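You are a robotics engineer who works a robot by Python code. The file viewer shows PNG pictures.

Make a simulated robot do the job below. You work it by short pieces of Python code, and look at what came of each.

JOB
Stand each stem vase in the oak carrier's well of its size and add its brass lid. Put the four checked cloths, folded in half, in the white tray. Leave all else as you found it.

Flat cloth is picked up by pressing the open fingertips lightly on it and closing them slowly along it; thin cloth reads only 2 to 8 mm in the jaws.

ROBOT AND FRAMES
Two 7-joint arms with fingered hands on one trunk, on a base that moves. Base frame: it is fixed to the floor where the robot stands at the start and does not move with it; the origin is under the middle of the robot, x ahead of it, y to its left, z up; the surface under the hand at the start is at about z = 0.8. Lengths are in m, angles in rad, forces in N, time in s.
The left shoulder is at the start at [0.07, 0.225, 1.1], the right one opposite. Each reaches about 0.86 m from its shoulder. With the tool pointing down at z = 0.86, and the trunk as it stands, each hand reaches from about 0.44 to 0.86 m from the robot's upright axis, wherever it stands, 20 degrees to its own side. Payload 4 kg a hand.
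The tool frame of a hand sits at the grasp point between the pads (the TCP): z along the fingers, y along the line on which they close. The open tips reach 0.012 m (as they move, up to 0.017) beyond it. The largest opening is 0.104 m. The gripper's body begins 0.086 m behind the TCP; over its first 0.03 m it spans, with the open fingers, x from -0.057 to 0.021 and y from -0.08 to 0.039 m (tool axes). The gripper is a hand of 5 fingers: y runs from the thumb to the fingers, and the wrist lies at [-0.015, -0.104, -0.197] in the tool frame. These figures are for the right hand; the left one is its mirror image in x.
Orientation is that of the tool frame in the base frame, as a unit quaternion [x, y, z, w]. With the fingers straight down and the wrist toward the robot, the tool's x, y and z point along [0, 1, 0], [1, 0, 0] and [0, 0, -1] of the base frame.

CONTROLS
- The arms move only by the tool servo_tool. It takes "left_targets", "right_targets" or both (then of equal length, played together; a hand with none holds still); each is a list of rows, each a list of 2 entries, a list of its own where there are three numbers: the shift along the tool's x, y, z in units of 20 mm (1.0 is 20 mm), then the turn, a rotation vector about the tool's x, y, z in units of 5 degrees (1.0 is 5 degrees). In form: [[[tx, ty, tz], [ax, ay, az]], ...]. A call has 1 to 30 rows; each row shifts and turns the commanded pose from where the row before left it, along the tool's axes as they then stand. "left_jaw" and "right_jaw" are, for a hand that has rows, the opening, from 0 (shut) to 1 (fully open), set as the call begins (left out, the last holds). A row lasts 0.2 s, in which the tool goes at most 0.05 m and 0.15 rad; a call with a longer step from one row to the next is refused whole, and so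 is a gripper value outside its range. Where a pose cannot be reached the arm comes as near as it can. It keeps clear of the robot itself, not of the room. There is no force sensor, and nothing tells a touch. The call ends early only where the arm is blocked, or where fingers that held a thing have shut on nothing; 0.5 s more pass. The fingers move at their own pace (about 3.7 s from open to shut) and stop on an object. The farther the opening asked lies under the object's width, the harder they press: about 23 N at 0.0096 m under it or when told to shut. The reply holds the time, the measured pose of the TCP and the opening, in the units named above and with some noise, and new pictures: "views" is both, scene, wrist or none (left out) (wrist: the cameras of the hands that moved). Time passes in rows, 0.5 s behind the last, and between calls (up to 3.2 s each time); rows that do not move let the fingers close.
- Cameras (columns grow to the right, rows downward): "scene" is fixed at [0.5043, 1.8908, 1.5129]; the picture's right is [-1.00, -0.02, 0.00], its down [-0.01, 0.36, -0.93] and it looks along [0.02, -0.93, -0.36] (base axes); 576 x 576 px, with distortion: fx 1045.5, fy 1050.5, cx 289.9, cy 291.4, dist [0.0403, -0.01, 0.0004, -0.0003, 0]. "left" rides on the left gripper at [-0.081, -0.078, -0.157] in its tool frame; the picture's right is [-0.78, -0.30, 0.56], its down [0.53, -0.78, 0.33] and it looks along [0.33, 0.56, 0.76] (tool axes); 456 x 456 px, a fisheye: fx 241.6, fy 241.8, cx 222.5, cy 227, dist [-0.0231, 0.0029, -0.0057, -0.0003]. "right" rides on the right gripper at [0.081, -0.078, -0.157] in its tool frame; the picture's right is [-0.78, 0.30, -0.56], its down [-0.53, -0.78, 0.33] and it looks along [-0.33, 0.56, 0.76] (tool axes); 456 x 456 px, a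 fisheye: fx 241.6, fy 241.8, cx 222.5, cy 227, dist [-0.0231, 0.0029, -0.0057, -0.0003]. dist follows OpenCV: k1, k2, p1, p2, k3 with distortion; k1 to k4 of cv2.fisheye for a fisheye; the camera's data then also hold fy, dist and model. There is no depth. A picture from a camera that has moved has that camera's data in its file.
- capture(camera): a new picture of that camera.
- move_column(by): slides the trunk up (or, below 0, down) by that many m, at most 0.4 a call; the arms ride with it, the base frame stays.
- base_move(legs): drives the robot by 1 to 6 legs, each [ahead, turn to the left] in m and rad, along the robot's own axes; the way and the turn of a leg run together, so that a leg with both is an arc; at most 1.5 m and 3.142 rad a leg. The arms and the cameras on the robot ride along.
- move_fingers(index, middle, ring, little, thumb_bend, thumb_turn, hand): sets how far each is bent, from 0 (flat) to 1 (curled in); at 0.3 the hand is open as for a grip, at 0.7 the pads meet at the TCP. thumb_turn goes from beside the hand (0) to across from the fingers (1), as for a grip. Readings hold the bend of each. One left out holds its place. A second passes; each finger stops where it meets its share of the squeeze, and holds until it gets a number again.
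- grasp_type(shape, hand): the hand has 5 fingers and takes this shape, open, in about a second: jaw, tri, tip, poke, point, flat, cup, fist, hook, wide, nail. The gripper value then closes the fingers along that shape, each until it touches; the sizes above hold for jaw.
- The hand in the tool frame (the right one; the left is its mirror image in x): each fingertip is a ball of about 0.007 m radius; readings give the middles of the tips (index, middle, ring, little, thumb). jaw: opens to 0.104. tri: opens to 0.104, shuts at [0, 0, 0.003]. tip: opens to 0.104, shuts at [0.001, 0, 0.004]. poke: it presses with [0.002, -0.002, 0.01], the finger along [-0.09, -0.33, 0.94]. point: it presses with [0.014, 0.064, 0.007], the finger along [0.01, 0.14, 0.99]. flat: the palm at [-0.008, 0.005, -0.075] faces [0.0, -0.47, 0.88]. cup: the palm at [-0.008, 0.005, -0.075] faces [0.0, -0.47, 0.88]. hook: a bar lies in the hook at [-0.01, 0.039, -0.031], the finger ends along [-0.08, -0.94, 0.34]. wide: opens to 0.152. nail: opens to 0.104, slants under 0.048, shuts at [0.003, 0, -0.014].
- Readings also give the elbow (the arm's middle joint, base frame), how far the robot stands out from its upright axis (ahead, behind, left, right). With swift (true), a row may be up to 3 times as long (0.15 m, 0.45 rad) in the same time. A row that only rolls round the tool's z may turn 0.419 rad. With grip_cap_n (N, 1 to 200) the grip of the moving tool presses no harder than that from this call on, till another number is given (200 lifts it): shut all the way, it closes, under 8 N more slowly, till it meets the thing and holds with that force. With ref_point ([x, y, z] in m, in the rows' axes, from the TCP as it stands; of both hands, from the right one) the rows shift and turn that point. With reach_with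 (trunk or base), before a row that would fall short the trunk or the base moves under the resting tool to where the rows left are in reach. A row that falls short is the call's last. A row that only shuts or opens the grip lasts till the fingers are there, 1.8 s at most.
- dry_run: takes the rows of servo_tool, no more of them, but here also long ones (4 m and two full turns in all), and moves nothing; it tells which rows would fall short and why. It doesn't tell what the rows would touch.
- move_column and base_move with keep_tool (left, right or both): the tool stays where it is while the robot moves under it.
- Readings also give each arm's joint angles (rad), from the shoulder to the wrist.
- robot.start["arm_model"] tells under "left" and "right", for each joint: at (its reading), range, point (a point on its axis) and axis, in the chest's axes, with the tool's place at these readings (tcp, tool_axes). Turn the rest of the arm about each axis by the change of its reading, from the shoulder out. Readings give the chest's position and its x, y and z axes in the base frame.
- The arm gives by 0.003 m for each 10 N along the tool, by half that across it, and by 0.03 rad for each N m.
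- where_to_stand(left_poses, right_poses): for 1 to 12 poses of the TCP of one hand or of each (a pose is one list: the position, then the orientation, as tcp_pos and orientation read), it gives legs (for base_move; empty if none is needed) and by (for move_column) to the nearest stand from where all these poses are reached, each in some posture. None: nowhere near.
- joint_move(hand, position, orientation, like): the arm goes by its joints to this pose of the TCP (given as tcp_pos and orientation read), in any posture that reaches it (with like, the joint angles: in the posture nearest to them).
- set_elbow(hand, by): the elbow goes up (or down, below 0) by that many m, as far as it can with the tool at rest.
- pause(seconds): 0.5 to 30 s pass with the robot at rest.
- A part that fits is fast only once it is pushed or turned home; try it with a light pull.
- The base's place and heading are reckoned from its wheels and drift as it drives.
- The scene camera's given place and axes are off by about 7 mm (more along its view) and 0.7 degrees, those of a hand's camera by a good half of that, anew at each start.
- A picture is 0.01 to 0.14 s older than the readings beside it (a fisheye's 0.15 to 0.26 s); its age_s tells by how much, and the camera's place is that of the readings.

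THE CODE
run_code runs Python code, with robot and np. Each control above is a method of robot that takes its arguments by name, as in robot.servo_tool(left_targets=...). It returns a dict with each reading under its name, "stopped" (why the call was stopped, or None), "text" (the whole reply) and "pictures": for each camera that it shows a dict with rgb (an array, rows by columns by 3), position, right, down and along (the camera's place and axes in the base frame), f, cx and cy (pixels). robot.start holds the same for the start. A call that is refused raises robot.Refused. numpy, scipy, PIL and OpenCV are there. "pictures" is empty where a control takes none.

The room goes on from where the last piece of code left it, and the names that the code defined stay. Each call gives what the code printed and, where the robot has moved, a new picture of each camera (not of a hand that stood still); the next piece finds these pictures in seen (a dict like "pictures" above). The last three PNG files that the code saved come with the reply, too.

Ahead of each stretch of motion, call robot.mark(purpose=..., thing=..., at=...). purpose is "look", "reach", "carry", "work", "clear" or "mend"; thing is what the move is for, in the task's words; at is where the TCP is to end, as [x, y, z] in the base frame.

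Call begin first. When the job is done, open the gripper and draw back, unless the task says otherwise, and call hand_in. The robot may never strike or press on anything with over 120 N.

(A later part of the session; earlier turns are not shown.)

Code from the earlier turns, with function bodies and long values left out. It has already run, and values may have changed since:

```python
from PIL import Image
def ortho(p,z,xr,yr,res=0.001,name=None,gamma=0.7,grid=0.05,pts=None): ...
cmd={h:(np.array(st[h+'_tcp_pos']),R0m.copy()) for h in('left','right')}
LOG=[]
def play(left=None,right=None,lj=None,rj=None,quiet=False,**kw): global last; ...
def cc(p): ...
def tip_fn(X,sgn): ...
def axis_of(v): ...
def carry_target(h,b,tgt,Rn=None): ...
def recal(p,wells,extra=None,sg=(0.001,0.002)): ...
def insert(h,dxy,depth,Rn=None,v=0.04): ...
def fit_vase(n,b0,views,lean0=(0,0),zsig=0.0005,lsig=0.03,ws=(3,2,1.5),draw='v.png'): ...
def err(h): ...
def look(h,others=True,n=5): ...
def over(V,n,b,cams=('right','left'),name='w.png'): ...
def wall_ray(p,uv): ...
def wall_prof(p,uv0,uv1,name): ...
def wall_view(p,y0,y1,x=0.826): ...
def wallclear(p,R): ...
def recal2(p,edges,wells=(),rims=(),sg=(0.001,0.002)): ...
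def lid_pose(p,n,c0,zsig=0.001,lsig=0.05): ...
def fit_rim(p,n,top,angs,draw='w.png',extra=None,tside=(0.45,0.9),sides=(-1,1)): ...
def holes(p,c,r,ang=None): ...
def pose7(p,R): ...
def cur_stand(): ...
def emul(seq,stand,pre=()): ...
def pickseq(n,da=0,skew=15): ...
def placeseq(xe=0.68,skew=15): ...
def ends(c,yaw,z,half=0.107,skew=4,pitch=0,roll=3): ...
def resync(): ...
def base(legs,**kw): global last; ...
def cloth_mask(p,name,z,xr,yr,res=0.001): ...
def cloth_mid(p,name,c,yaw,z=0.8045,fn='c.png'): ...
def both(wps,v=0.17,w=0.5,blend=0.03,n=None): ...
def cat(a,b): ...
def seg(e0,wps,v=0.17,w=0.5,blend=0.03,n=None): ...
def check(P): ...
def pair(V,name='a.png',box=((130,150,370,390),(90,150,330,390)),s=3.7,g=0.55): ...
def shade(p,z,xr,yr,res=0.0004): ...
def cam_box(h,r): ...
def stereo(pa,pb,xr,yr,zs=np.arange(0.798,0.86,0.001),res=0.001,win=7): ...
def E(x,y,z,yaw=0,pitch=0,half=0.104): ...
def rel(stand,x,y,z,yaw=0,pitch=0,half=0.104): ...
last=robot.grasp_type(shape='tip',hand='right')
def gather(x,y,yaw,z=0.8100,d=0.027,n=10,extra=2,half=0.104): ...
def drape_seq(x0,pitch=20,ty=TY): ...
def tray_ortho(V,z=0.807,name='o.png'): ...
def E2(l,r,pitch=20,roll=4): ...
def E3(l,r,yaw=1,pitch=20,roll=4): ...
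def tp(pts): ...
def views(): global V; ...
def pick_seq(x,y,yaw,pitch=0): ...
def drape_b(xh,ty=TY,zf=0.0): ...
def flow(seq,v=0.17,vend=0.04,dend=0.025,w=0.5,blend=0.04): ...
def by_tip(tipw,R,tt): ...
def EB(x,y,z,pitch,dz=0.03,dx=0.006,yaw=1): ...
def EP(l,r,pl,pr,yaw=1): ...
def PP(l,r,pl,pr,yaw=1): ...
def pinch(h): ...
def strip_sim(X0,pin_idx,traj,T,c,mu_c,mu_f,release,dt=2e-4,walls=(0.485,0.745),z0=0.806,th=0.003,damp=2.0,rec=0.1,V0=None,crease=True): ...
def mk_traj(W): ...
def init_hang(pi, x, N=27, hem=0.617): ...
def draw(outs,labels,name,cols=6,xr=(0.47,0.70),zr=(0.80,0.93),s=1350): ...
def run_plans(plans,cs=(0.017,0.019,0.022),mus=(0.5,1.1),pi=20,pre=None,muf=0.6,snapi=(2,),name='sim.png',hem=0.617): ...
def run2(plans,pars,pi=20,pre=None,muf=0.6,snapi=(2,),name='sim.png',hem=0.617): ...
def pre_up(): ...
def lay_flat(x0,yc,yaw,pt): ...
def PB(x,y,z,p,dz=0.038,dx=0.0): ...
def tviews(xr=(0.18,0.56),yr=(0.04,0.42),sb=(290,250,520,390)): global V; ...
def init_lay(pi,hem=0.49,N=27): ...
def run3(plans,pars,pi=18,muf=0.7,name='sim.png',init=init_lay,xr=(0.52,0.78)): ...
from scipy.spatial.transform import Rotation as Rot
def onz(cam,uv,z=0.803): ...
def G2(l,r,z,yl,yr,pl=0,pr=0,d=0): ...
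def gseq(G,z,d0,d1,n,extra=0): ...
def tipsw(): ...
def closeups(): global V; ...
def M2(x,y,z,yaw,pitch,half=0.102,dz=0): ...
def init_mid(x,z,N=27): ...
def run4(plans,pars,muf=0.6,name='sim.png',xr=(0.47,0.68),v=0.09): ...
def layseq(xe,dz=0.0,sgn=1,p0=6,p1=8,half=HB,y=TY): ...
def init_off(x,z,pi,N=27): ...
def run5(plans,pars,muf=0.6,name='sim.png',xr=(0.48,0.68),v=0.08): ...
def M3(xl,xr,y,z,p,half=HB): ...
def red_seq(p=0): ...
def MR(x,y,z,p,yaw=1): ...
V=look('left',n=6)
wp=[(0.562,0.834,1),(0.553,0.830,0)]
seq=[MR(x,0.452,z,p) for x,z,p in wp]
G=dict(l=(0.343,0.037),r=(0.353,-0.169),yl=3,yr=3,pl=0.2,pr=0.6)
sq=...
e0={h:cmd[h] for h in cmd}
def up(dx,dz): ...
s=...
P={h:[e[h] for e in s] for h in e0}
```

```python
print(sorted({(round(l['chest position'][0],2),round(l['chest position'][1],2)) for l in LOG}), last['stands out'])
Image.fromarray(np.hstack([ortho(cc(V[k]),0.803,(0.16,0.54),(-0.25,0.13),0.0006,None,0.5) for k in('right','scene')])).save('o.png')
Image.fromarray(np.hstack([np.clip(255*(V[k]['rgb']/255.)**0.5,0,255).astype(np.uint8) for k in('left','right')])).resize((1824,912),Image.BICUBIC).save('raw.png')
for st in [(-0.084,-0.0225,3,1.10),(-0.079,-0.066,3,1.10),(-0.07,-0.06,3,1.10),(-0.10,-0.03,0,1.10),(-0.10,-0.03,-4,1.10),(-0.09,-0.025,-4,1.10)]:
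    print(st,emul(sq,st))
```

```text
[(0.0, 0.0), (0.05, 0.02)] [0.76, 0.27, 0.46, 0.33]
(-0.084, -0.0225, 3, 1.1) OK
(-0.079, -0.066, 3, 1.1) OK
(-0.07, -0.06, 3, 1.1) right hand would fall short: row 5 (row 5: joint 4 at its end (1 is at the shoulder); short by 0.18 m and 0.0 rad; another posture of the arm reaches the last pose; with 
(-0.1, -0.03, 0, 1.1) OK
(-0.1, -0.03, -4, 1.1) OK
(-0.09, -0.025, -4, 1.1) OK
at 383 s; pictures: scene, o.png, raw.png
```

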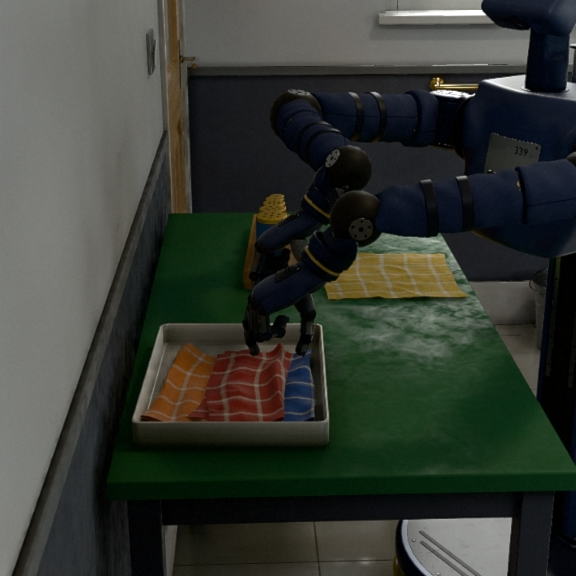

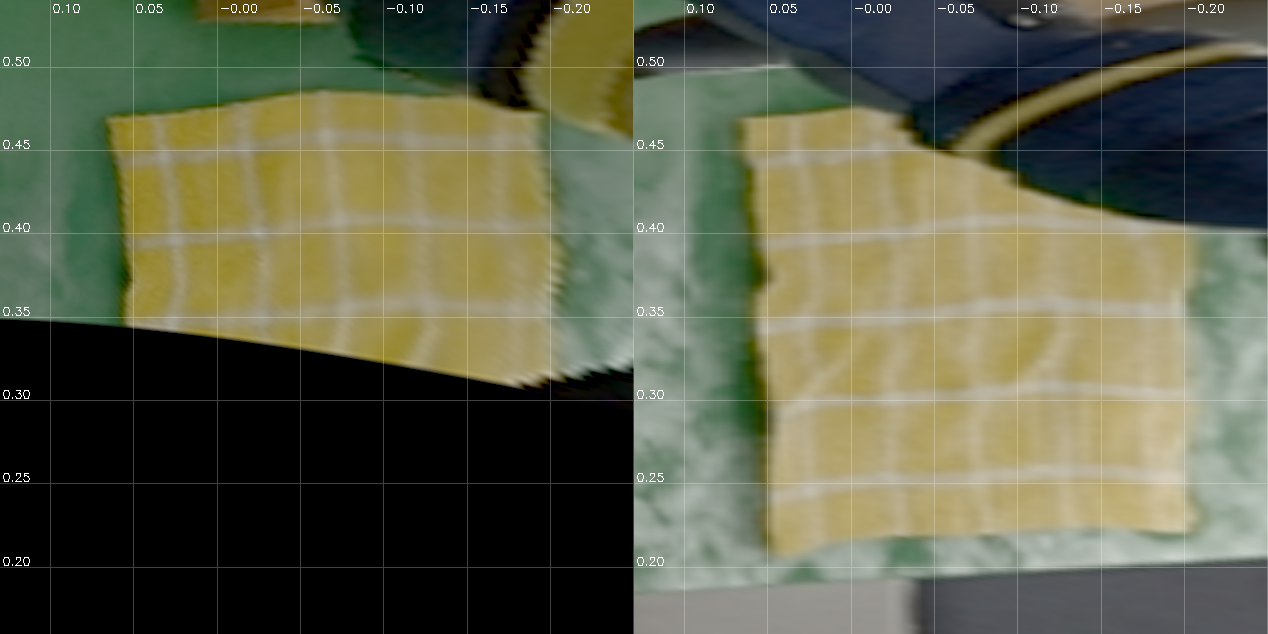

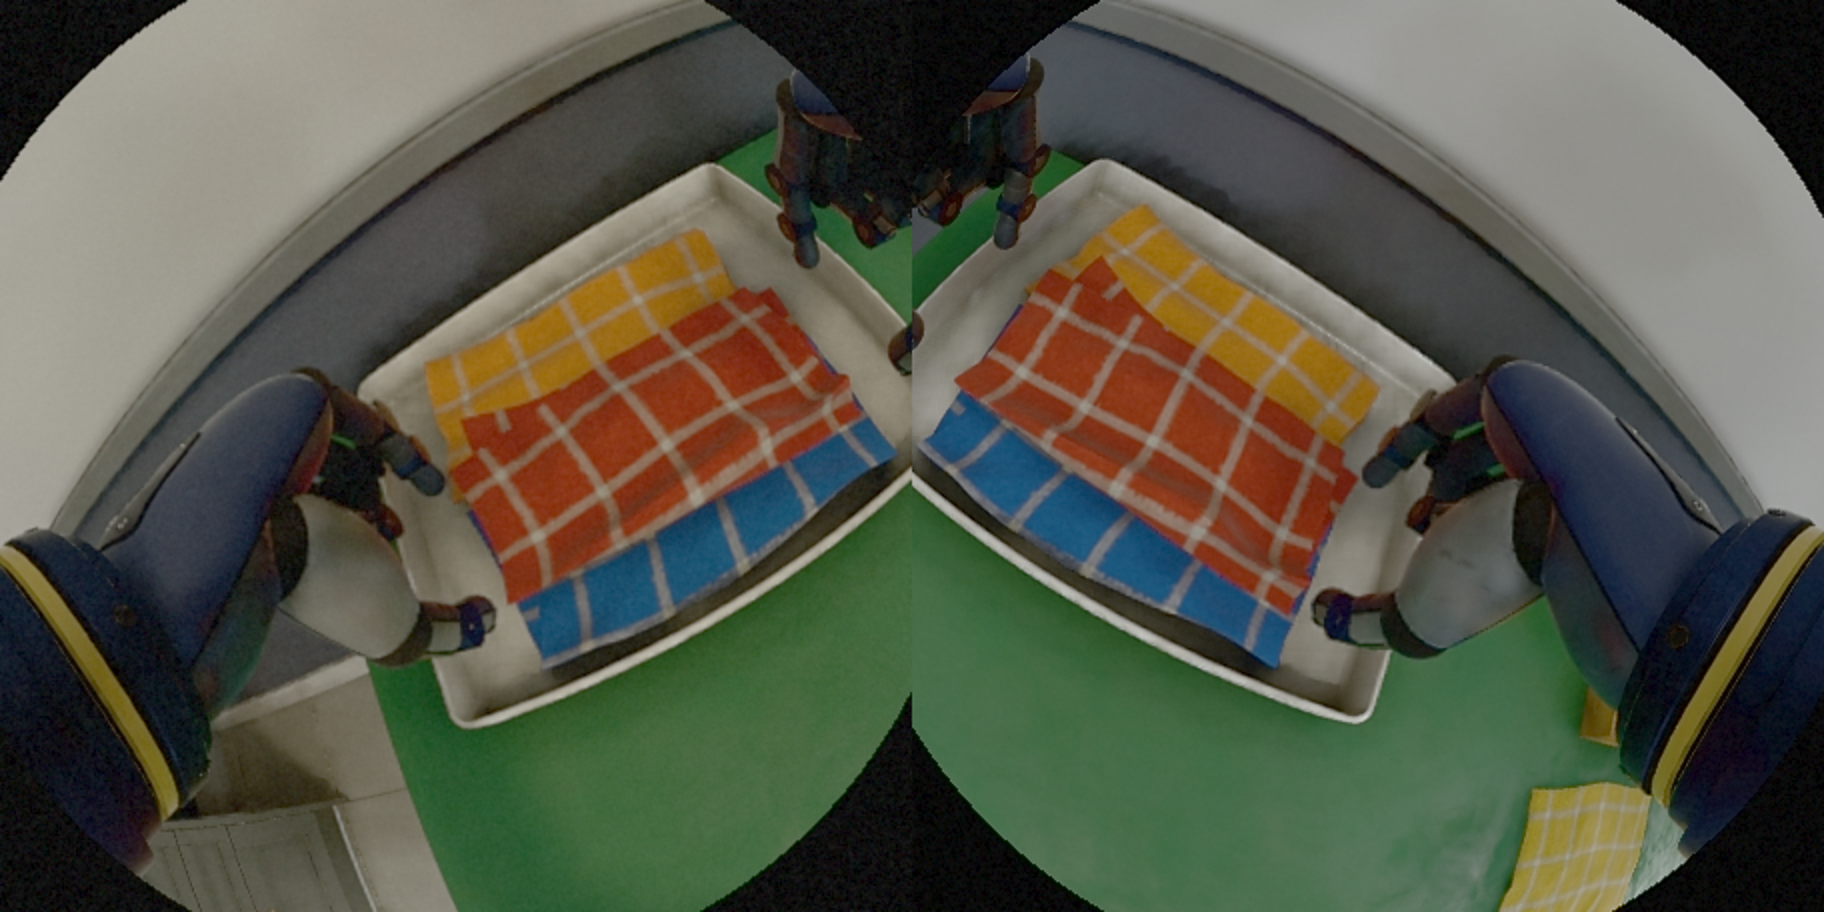

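```python
def arc(c,L,dth):
    th=np.radians(dth);h=np.radians(c[2]);ch=L*(np.sinc(th/2/np.pi))
    return np.array([c[0]+ch*np.cos(h+th/2),c[1]+ch*np.sin(h+th/2),c[2]+dth,c[3]])
def remap(e,A,B):
    Rz=Rot.from_euler('z',B[2]-A[2],degrees=True).as_matrix()
    return {h:(Rz@(e[h][0]-[A[0],A[1],0])+[B[0],B[1],0],Rz@e[h][1]) for h in e}
c=cur_stand();A=arc(c,-0.155,-33.6);print(c,A)
G=dict(l=(0.341,0.032),r=(0.352,-0.175),yl=3,yr=3,pl=0.2,pr=0.6)
sq=[G2(z=(0.88,0.88),**G),G2(z=(0.84,0.84),**G),G2(z=(0.8108,0.8108),**G),G2(z=(0.8108,0.8108),d=0.03,**G),G2(z=(0.9,0.9),**G),G2(z=(1.0,1.0),**G)]
print(emul(sq,A))
tgt=remap(sq[0],A,c)
for f in np.linspace(0,1,7):
    e=remap(tgt,c,arc(c,-0.155*f,-33.6*f));print(round(f,2),e['left'][0],e['right'][0])
P=flow([tgt],v=0.17,vend=0.06);print(len(P['left']),check(P))
```

```text
[ 0.0545  0.0224 33.6138  1.1008] [-0.0918 -0.0218  0.0138  1.1008]
OK
0.0 [0.3852 0.3067 0.88  ] [0.5089 0.1404 0.88  ]
0.17 [0.3892 0.2598 0.88  ] [0.4961 0.0822 0.88  ]
0.33 [0.3886 0.2128 0.88  ] [0.4776 0.0256 0.88  ]
0.5 [0.3834 0.1661 0.88  ] [ 0.4537 -0.0289  0.88  ]
0.67 [0.3736 0.1201 0.88  ] [ 0.4246 -0.0808  0.88  ]
0.83 [0.3595 0.0752 0.88  ] [ 0.3906 -0.1297  0.88  ]
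1.0 [0.341 0.032 0.88 ] [ 0.352 -0.175  0.88 ]
12 True
at 383 s; pictures: scene
```

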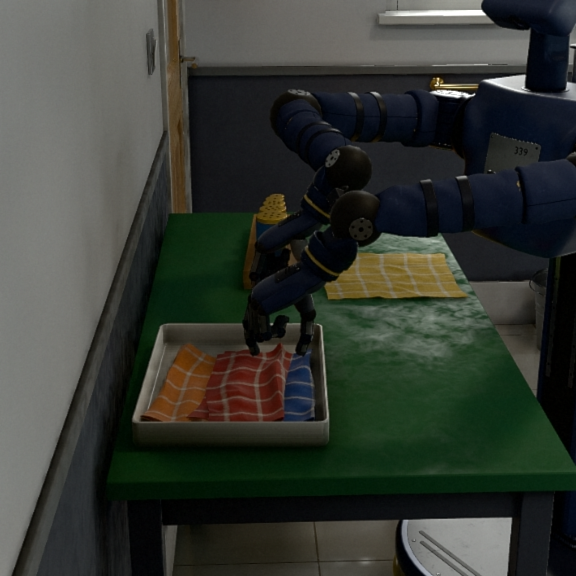

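```python
tgt=remap(G2(z=(0.945,0.945),**G),A,c)
P=flow([tgt],v=0.17,vend=0.06);print(len(P['left']))
if check(P):
    robot.mark(purpose='reach',thing='yellow checked cloth',at=[0.346,-0.071,0.811])
    play(**P)
    base([[-0.155,-33.6]])
    tviews((0.16,0.54),(-0.26,0.12),(290,220,520,340))
```

```text
12
t 385.9 stopped None chest [0.0544, 0.0223, 1.0995]
left tcp [0.3857 0.3064 0.9452] err mm [ 0.5 -0.3  0.2] rot err deg [ 0.06 -0.17 -0.13] gap 0.0475 bend [0.5, 0.93, 0.95, 0.96, 0.52, 1.0]
   tips [[0.0008, 0.0313, 0.0041], [0.0092, -0.0038, -0.048], [0.0246, -0.0072, -0.055], [0.0359, -0.0083, -0.0617], [-0.0002, -0.0317, 0.0026]] elbow [0.121, 0.492, 1.279]
right tcp [0.5086 0.1399 0.9458] err mm [-0.3 -0.5  0.8] rot err deg [ 0.13  0.09 -0.01] gap 0.0477 bend [0.51, 0.93, 0.95, 0.96, 0.52, 1.0]
   tips [[0.0, 0.0309, 0.0037], [-0.0081, -0.004, -0.0479], [-0.0251, -0.0069, -0.0565], [-0.037, -0.0082, -0.0617], [0.0002, -0.0322, 0.003]] elbow [0.545, -0.24, 1.139]
stopped None t 388.2 odo [-0.0897, -0.0216, 0.0] stand [-0.0931 -0.0235  0.1203  1.0995] out [0.5, 0.27, 0.43, 0.56]
left [0.3396 0.0305 0.9454] yaw [-3.9 -0.5  3. ]
right [ 0.3504 -0.176   0.9459] yaw [ 4.2 -0.5  3. ]
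at 388 s; pictures: scene, right, left, o.png, sc.png, now.png
```

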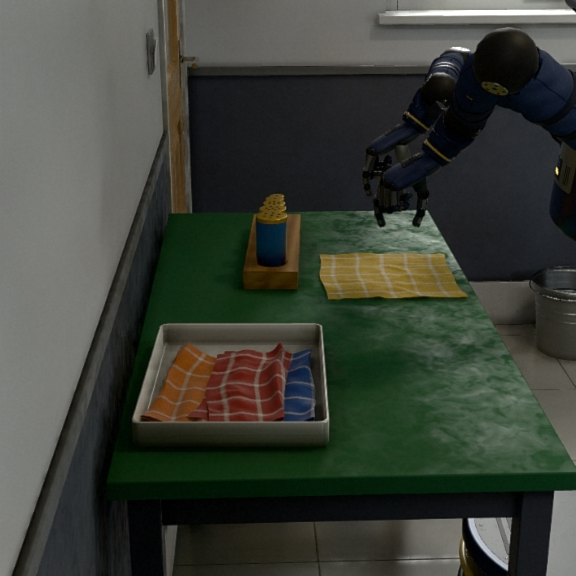

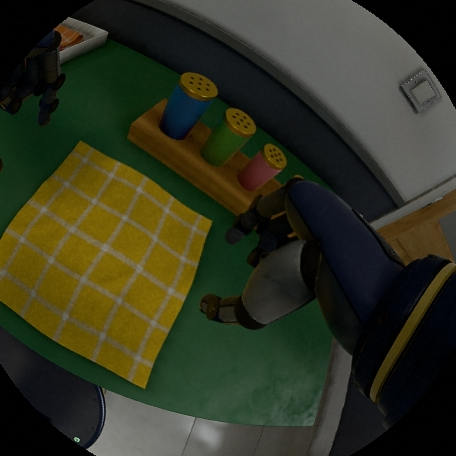

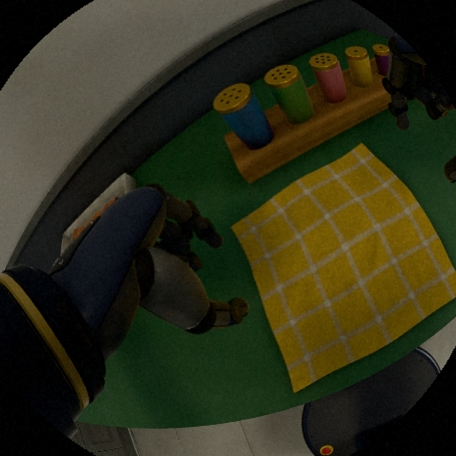

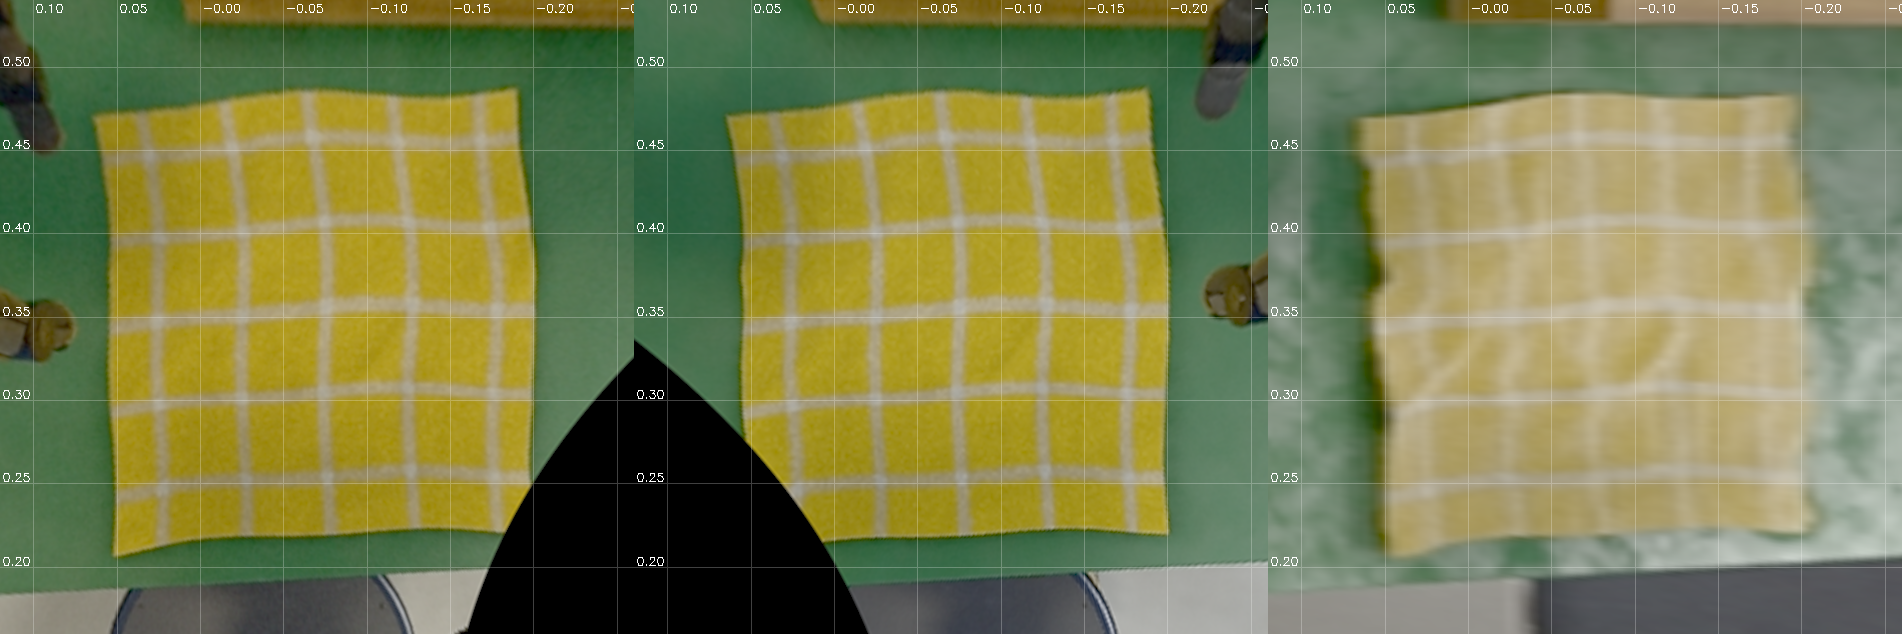

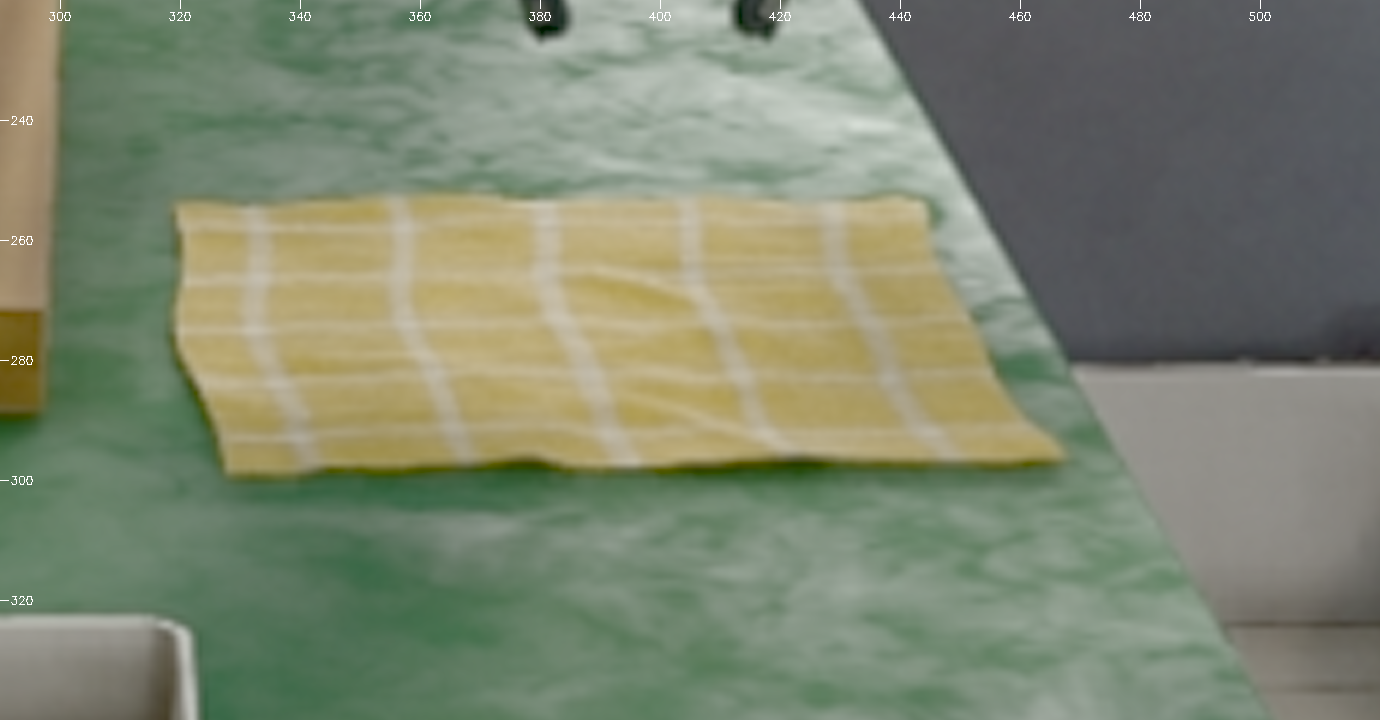

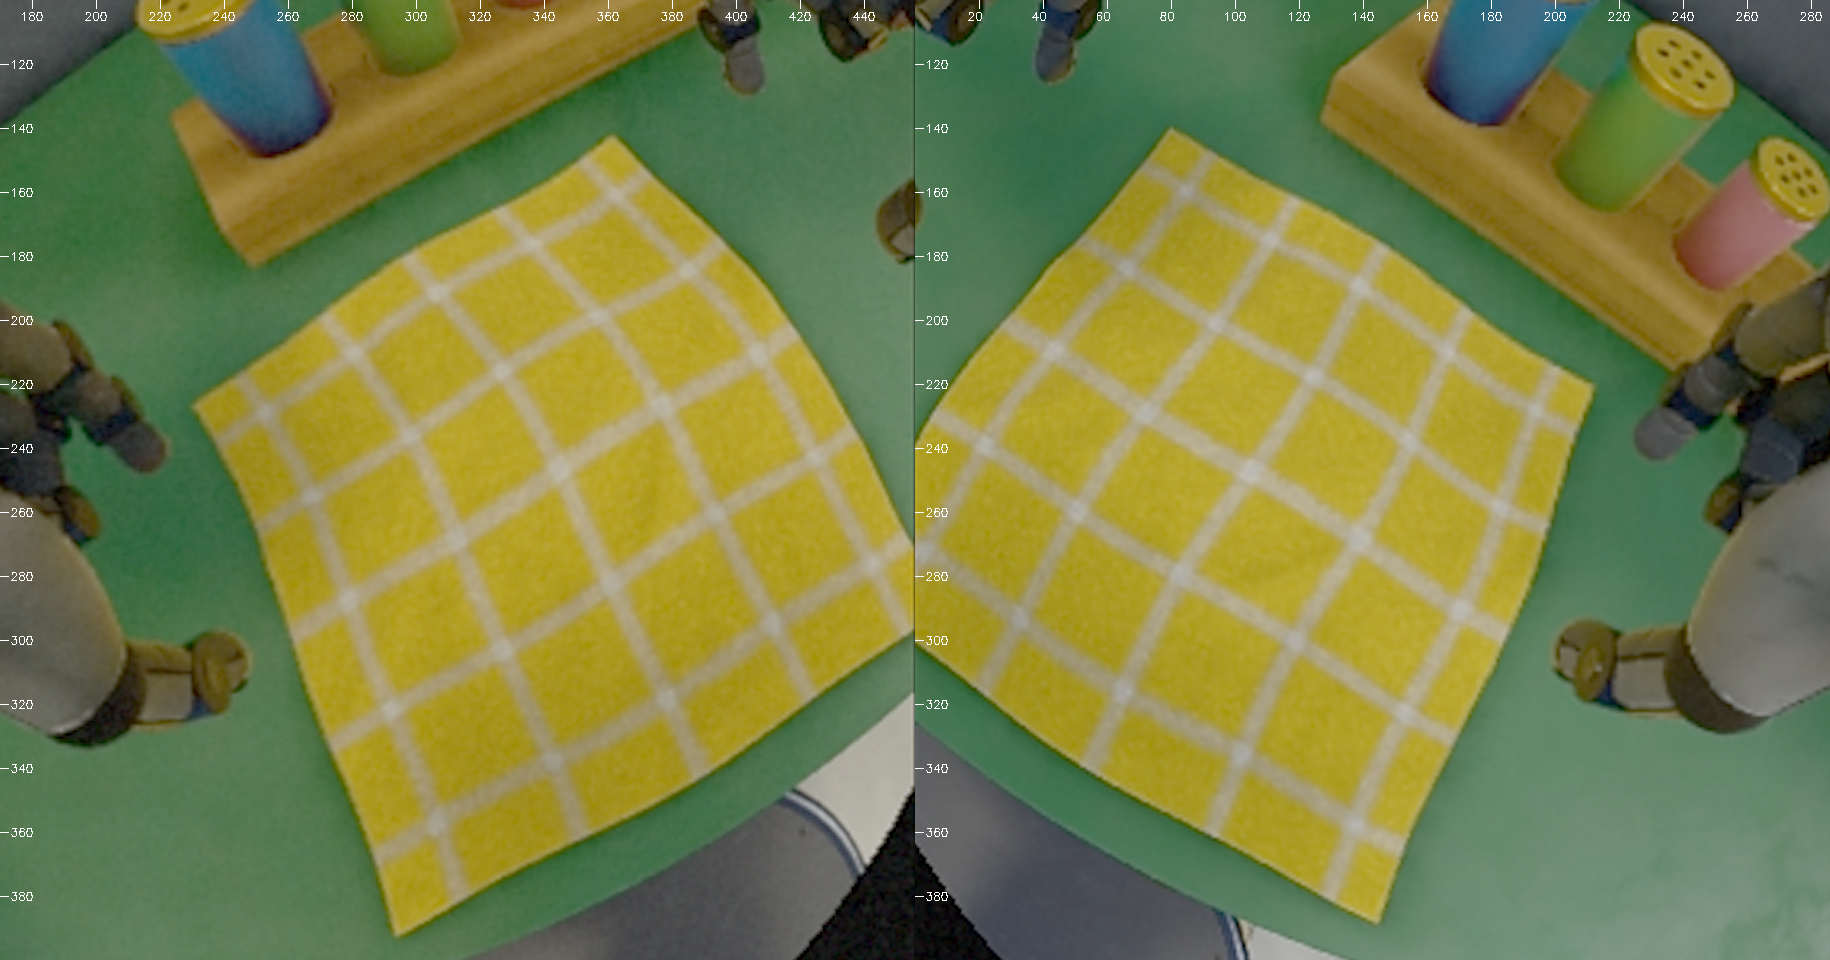

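```python
print(LOG[-1].keys())
for l in LOG[-16:]:
    s='t %.1f '%l['clock']
    for h in('left','right'):
        try:
            p=np.array(l[h+'_tcp_pos']);R=Rot.from_quat(l[h+'_orientation']).as_matrix();ft=np.array(l[h+'_fingertips'])
            s+='| %s tcp %s I %s T %s '%(h[0],np.round(p,4),np.round(p+R@ft[0],4),np.round(p+R@ft[4],4))
        except Exception as e: s+=str(e)
    print(s)
```

```text
dict_keys(['stopped', 'text', 'clock', 'left_tcp_pos', 'left_orientation', 'left_finger_gap', 'left_shape', 'left_bend', 'left_fingertips', 'left_joint angles', 'left_elbow', 'right_tcp_pos', 'right_orientation', 'right_finger_gap', 'right_shape', 'right_bend', 'right_fingertips', 'right_joint angles', 'right_elbow', "left joints allow a turn about the tool's z of", "right joints allow a turn about the tool's z of", 'trunk travel left (down, up)', 'robot x, y, heading', 'stands out', 'chest position', 'chest axes'])
t 351.0 | l tcp [0.5817 0.5499 0.8979] I [0.5891 0.5474 0.8968] T [0.5744 0.5494 0.8965] | r tcp [0.5866 0.3469 0.8986] I [0.5917 0.3486 0.8967] T [0.5773 0.3481 0.8956] 
t 353.0 | l tcp [0.5145 0.5494 0.8352] I [0.5217 0.5469 0.833 ] T [0.5071 0.5489 0.8349] | r tcp [0.528  0.3475 0.8358] I [0.5328 0.3492 0.8332] T [0.5184 0.3487 0.8341] 
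t 355.4 | l tcp [0.4995 0.5552 0.9108] I [0.5297 0.5517 0.9067] T [0.4671 0.5581 0.9081] | r tcp [0.5131 0.3418 0.9106] I [0.543  0.3391 0.9068] T [0.4819 0.3455 0.9072] 
t 358.9 | l tcp [0.3077 0.6168 0.8422] I [0.3381 0.6176 0.8383] T [0.2752 0.6151 0.8394] | r tcp [0.3189 0.4129 0.8417] I [0.3489 0.4145 0.8381] T [0.2875 0.412  0.8381] 
t 360.6 | l tcp [0.3078 0.6124 0.8126] I [0.3382 0.6126 0.8088] T [0.2753 0.6114 0.8096] | r tcp [0.3192 0.4036 0.8126] I [0.3492 0.4045 0.8091] T [0.2878 0.4035 0.8089] 
t 361.6 | l tcp [0.3046 0.612  0.8124] I [0.3233 0.6115 0.8098] T [0.282  0.6107 0.8093] | r tcp [0.3147 0.4033 0.8126] I [0.3345 0.4037 0.8089] T [0.2879 0.4036 0.8095] 
t 363.5 | l tcp [0.3176 0.6127 0.813 ] I [0.3409 0.6135 0.8093] T [0.2898 0.6111 0.8092] | r tcp [0.3286 0.4039 0.8128] I [0.351  0.4042 0.809 ] T [0.3031 0.4023 0.8094] 
t 365.6 | l tcp [0.3332 0.6128 0.8128] I [0.3399 0.6102 0.8103] T [0.3246 0.6108 0.8103] | r tcp [0.3447 0.4051 0.8133] I [0.3506 0.4114 0.8123] T [0.3379 0.4045 0.8129] 
t 367.2 | l tcp [0.3332 0.6128 0.8136] I [0.3399 0.6102 0.8111] T [0.3249 0.6115 0.8111] | r tcp [0.3451 0.4045 0.8137] I [0.3522 0.4074 0.8106] T [0.338  0.4011 0.8119] 
t 368.7 | l tcp [0.3343 0.6103 0.8456] I [0.341  0.6077 0.8431] T [0.326  0.609  0.8431] | r tcp [0.3463 0.4068 0.8455] I [0.3533 0.4097 0.8424] T [0.3396 0.4045 0.8439] 
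t 373.1 | l tcp [0.7251 0.554  1.008 ] I [0.7306 0.5521 1.0083] T [0.7197 0.5529 1.0012] | r tcp [0.7286 0.3506 1.0078] I [0.7362 0.3534 1.0092] T [0.724  0.3485 1.0026] 
t 377.6 | l tcp [0.6388 0.5538 0.9096] I [0.6442 0.5519 0.9086] T [0.6319 0.5527 0.9043] | r tcp [0.6411 0.3502 0.9092] I [0.6488 0.3529 0.9087] T [0.6353 0.3481 0.9053] 
t 379.7 | l tcp [0.5738 0.5538 0.8449] I [0.5786 0.5519 0.8423] T [0.5656 0.5527 0.842 ] | r tcp [0.5762 0.3507 0.8455] I [0.5834 0.3534 0.8427] T [0.5695 0.3486 0.8436] 
t 380.9 | l tcp [0.553  0.5542 0.8326] I [0.5577 0.5523 0.8297] T [0.5446 0.553  0.8301] | r tcp [0.5549 0.3501 0.8331] I [0.562  0.3528 0.8299] T [0.5481 0.348  0.8316] 
t 383.1 | l tcp [0.5474 0.5539 0.9186] I [0.5787 0.5551 0.9146] T [0.5157 0.5528 0.9159] | r tcp [0.5495 0.3505 0.9186] I [0.5804 0.3512 0.9148] T [0.5173 0.3504 0.9157] 
t 385.9 | l tcp [0.3857 0.3064 0.9452] I [0.4106 0.3254 0.9413] T [0.3605 0.2873 0.9424] | r tcp [0.5086 0.1399 0.9458] I [0.5333 0.1586 0.9424] T [0.4825 0.1211 0.9425] 
at 388 s; pictures: none, as the robot has not moved
```

```python
G=dict(l=(0.3395,0.032),r=(0.3505,-0.1765),yl=2,yr=2,pl=0.2,pr=0.6)
P=flow([G2(z=(0.84,0.84),**G),G2(z=(0.8108,0.8108),**G)],v=0.15,vend=0.025,dend=0.03);print(len(P['left']))
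if check(P):
    play(**P);tipsw();tviews((0.16,0.54),(-0.26,0.12),(290,220,520,340))
```

```text
9
t 390.5 stopped None chest [-0.0934, -0.023, 1.0993]
left tcp [0.3394 0.032  0.8125] err mm [-0.1  0.   1.7] rot err deg [ 0.03 -0.13  0.04] gap 0.0482 bend [0.51, 0.93, 0.95, 0.96, 0.51, 1.0]
   tips [[0.0008, 0.0313, 0.0041], [0.0092, -0.0038, -0.048], [0.0246, -0.0072, -0.055], [0.0359, -0.0083, -0.0617], [-0.0002, -0.0317, 0.0026]] elbow [0.278, 0.305, 1.19]
right tcp [ 0.3507 -0.1755  0.8127] err mm [0.2 1.  1.9] rot err deg [0.2  0.21 0.01] gap 0.0479 bend [0.51, 0.93, 0.95, 0.96, 0.52, 1.0]
   tips [[0.0, 0.0309, 0.0037], [-0.0081, -0.004, -0.0479], [-0.0251, -0.0069, -0.0565], [-0.037, -0.0082, -0.0617], [0.0002, -0.0322, 0.003]] elbow [0.183, -0.506, 1.074]
left index [0.3707 0.0336 0.8085] thumb [0.3077 0.0305 0.8097]
right index [ 0.3816 -0.1741  0.8092] thumb [ 0.3185 -0.1762  0.8095]
at 390 s; pictures: scene, right, left, o.png, sc.png, now.png
```

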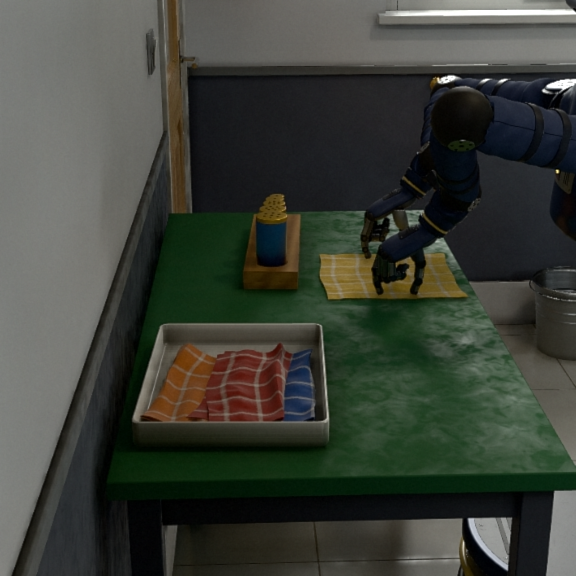

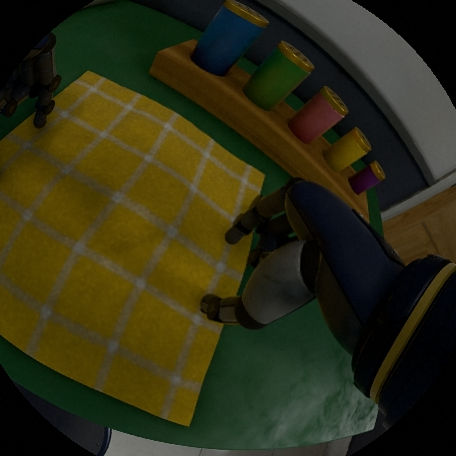

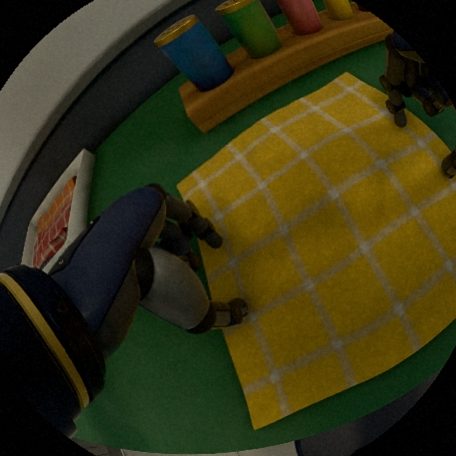

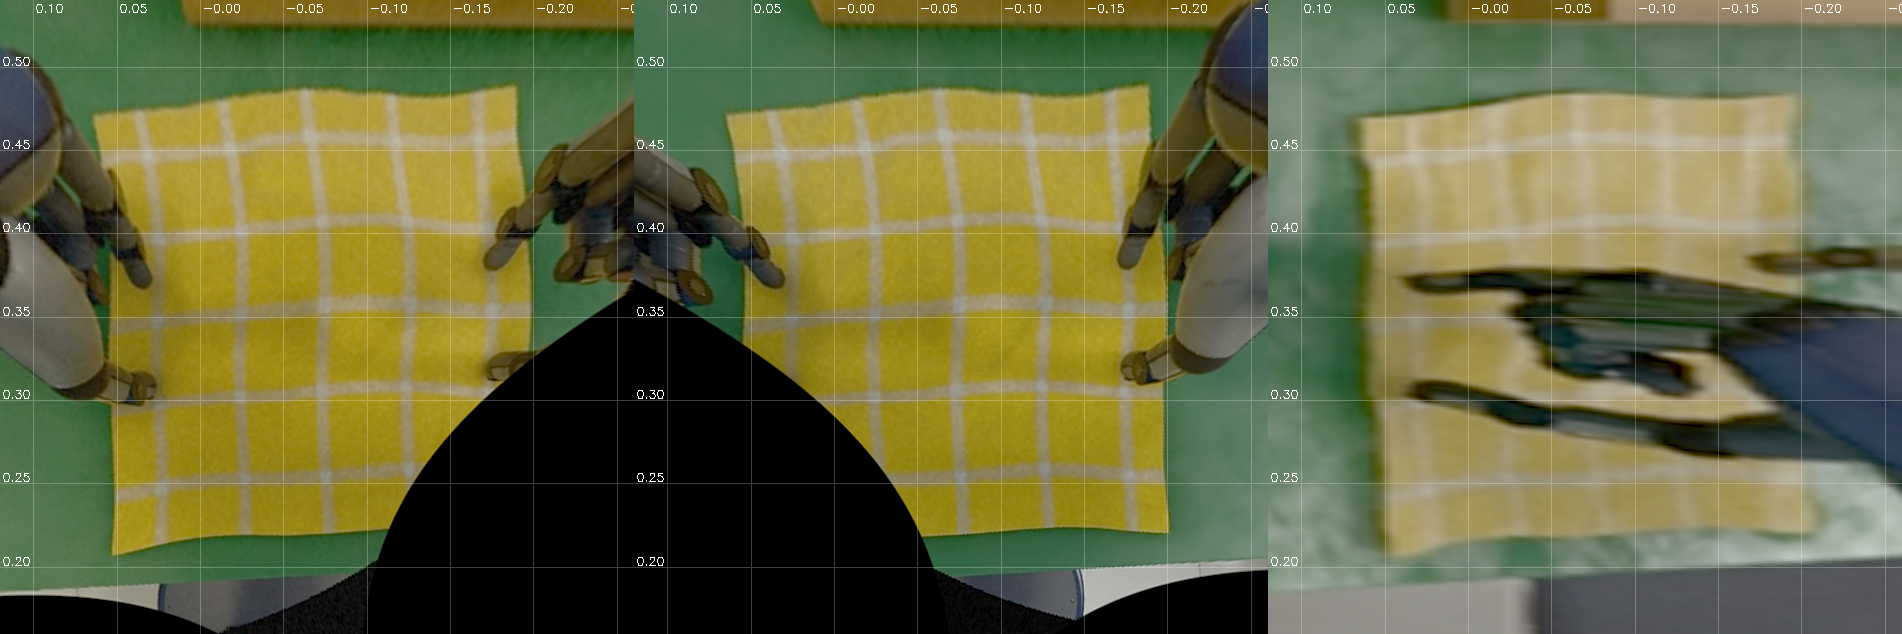

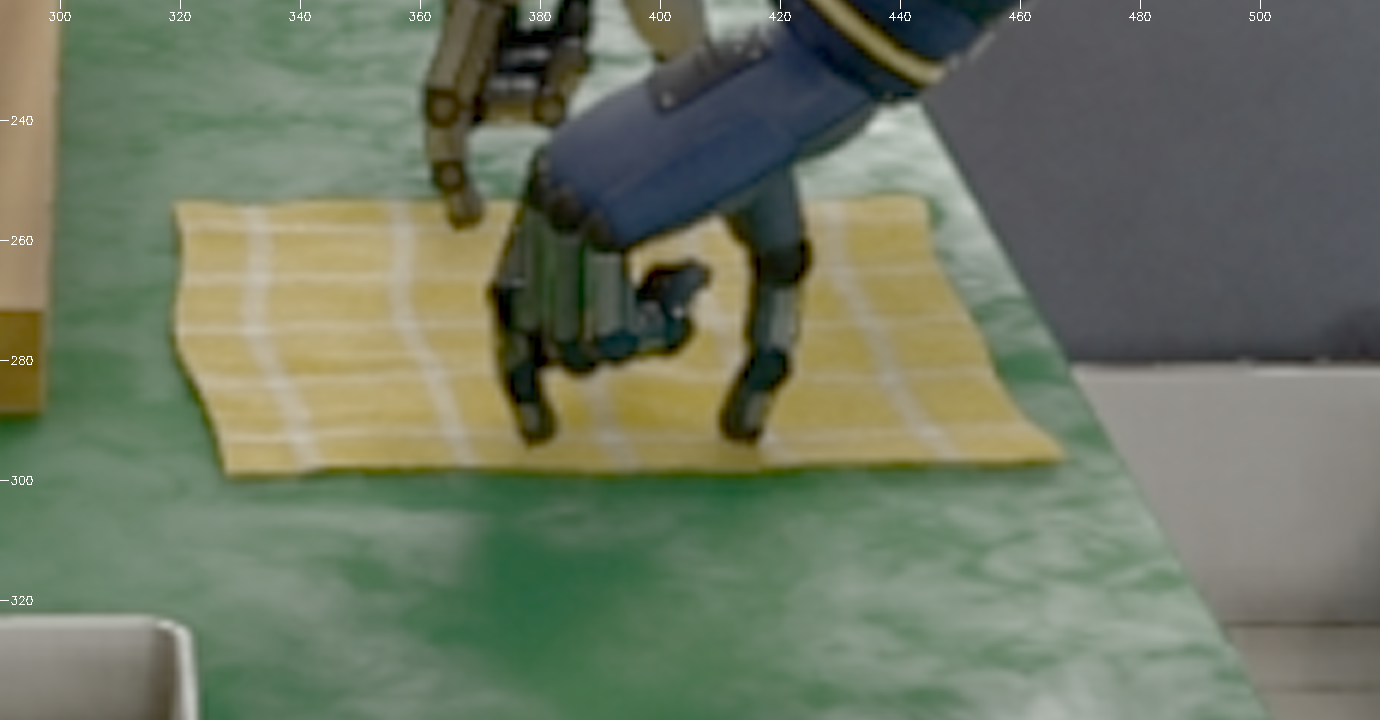

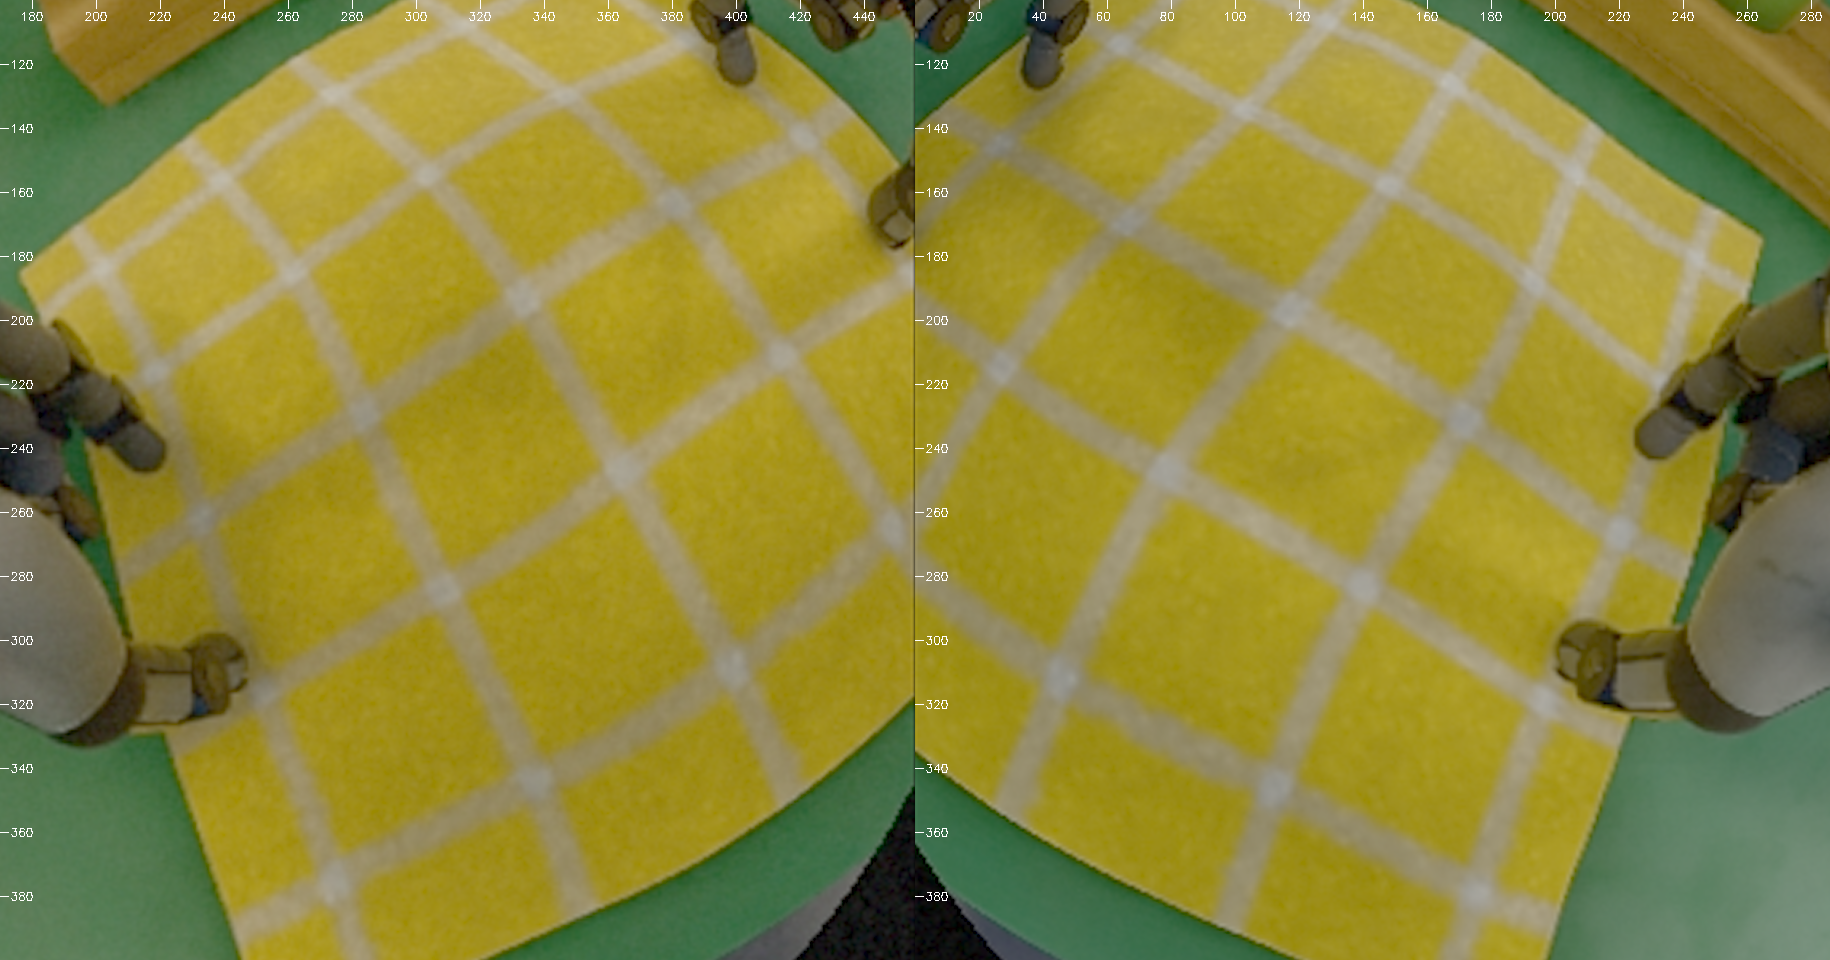

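```python
Z=(0.8108,0.8108)
robot.mark(purpose='work',thing='yellow checked cloth (pinch up its midline)',at=[0.37,-0.072,0.812])
play(**gseq(G,Z,0,-0.008,3),lj=0.3,rj=0.3,grip_cap_n=20);tipsw();tviews((0.16,0.54),(-0.26,0.12),(290,220,520,340))
```

```text
t 392.3 stopped stopped in row 3 (right hand): the held thing left the tool; the commanded pose is now the measured one chest [-0.0928, -0.0231, 1.1006]
left tcp [0.3488 0.0321 0.8127] err mm [ 1.3 -0.2  1.9] rot err deg [-0.05 -0.22  0.04] gap 0.034 bend [0.56, 0.93, 0.95, 0.96, 0.57, 1.0]
   tips [[0.0001, 0.0259, 0.004], [0.0078, -0.0038, -0.0481], [0.0254, -0.0069, -0.0561], [0.0374, -0.0081, -0.0622], [-0.0007, -0.0259, 0.0032]] elbow [0.278, 0.31, 1.185]
right tcp [ 0.36   -0.1756  0.8132] err mm [1.5 0.6 2.4] rot err deg [0.2  0.05 0.01] gap 0.0329 bend [0.55, 0.93, 0.95, 0.96, 0.58, 1.0]
   tips [[-0.0006, 0.0248, 0.0045], [-0.0098, -0.0035, -0.046], [-0.0254, -0.0074, -0.0545], [-0.0356, -0.0076, -0.0626], [0.0002, -0.0258, 0.004]] elbow [0.186, -0.504, 1.076]
clock: 392.3
left_tcp_pos: [0.3488, 0.0321, 0.8127]
left_orientation: [0.694, 0.719, -0.022, 0.028]
left_finger_gap: 0.034
left_shape: tip
left_bend: [0.56, 0.93, 0.95, 0.96, 0.57, 1.0]
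left_fingertips: [[0.0001, 0.0259, 0.004], [0.0078, -0.0038, -0.0481], [0.0254, -0.0069, -0.0561], [0.0374, -0.0081, -0.0622], [-0.0007, -0.0259, 0.0032]]
left_joint angles: [1.883, 0.379, -2.232, 2.236, 0.768, -1.194, 2.189]
left_elbow: [0.278, 0.31, 1.185]
right_tcp_pos: [0.36, -0.1756, 0.8132]
right_orientation: [0.694, 0.719, 0.029, -0.023]
right_finger_gap: 0.0329
right_shape: tip
right_bend: [0.55, 0.93, 0.95, 0.96, 0.58, 1.0]
right_fingertips: [[-0.0006, 0.0248, 0.0045], [-0.0098, -0.0035, -0.046], [-0.0254, -0.0074, -0.0545], [-0.0356, -0.0076, -0.0626], [0.0002, -0.0258, 0.004]]
right_joint angles: [1.475, 0.946, -1.824, 2.313, 0.634, -1.229, 1.58]
right_elbow: [0.186, -0.504, 1.076]
left joints allow a turn about the tool's z of: [1.222, -1.396]
right joints allow a turn about the tool's z of: [1.571, -0.873]
trunk travel left (down, up): [-0.596, 0.344]
robot x, y, heading: [-0.0897, -0.0216, 0.0]
stands out: [0.5, 0.27, 0.41, 0.55]
chest position: [-0.0928, -0.0231, 1.1006]
chest axes: [[1.0, 0.0021, 0.0001], [-0.0021, 1.0, 0.0], [-0.0001, 0.0, 1.0]]
stopped in row 3 (right hand): the held thing left the tool; the commanded pose is now the measured one
left index [0.3747 0.0328 0.8089] thumb [0.323  0.0303 0.8094]
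right index [ 0.3848 -0.175   0.8089] thumb [ 0.3342 -0.176   0.809 ]
at 392 s; pictures: scene, right, left, o.png, sc.png, now.png
```

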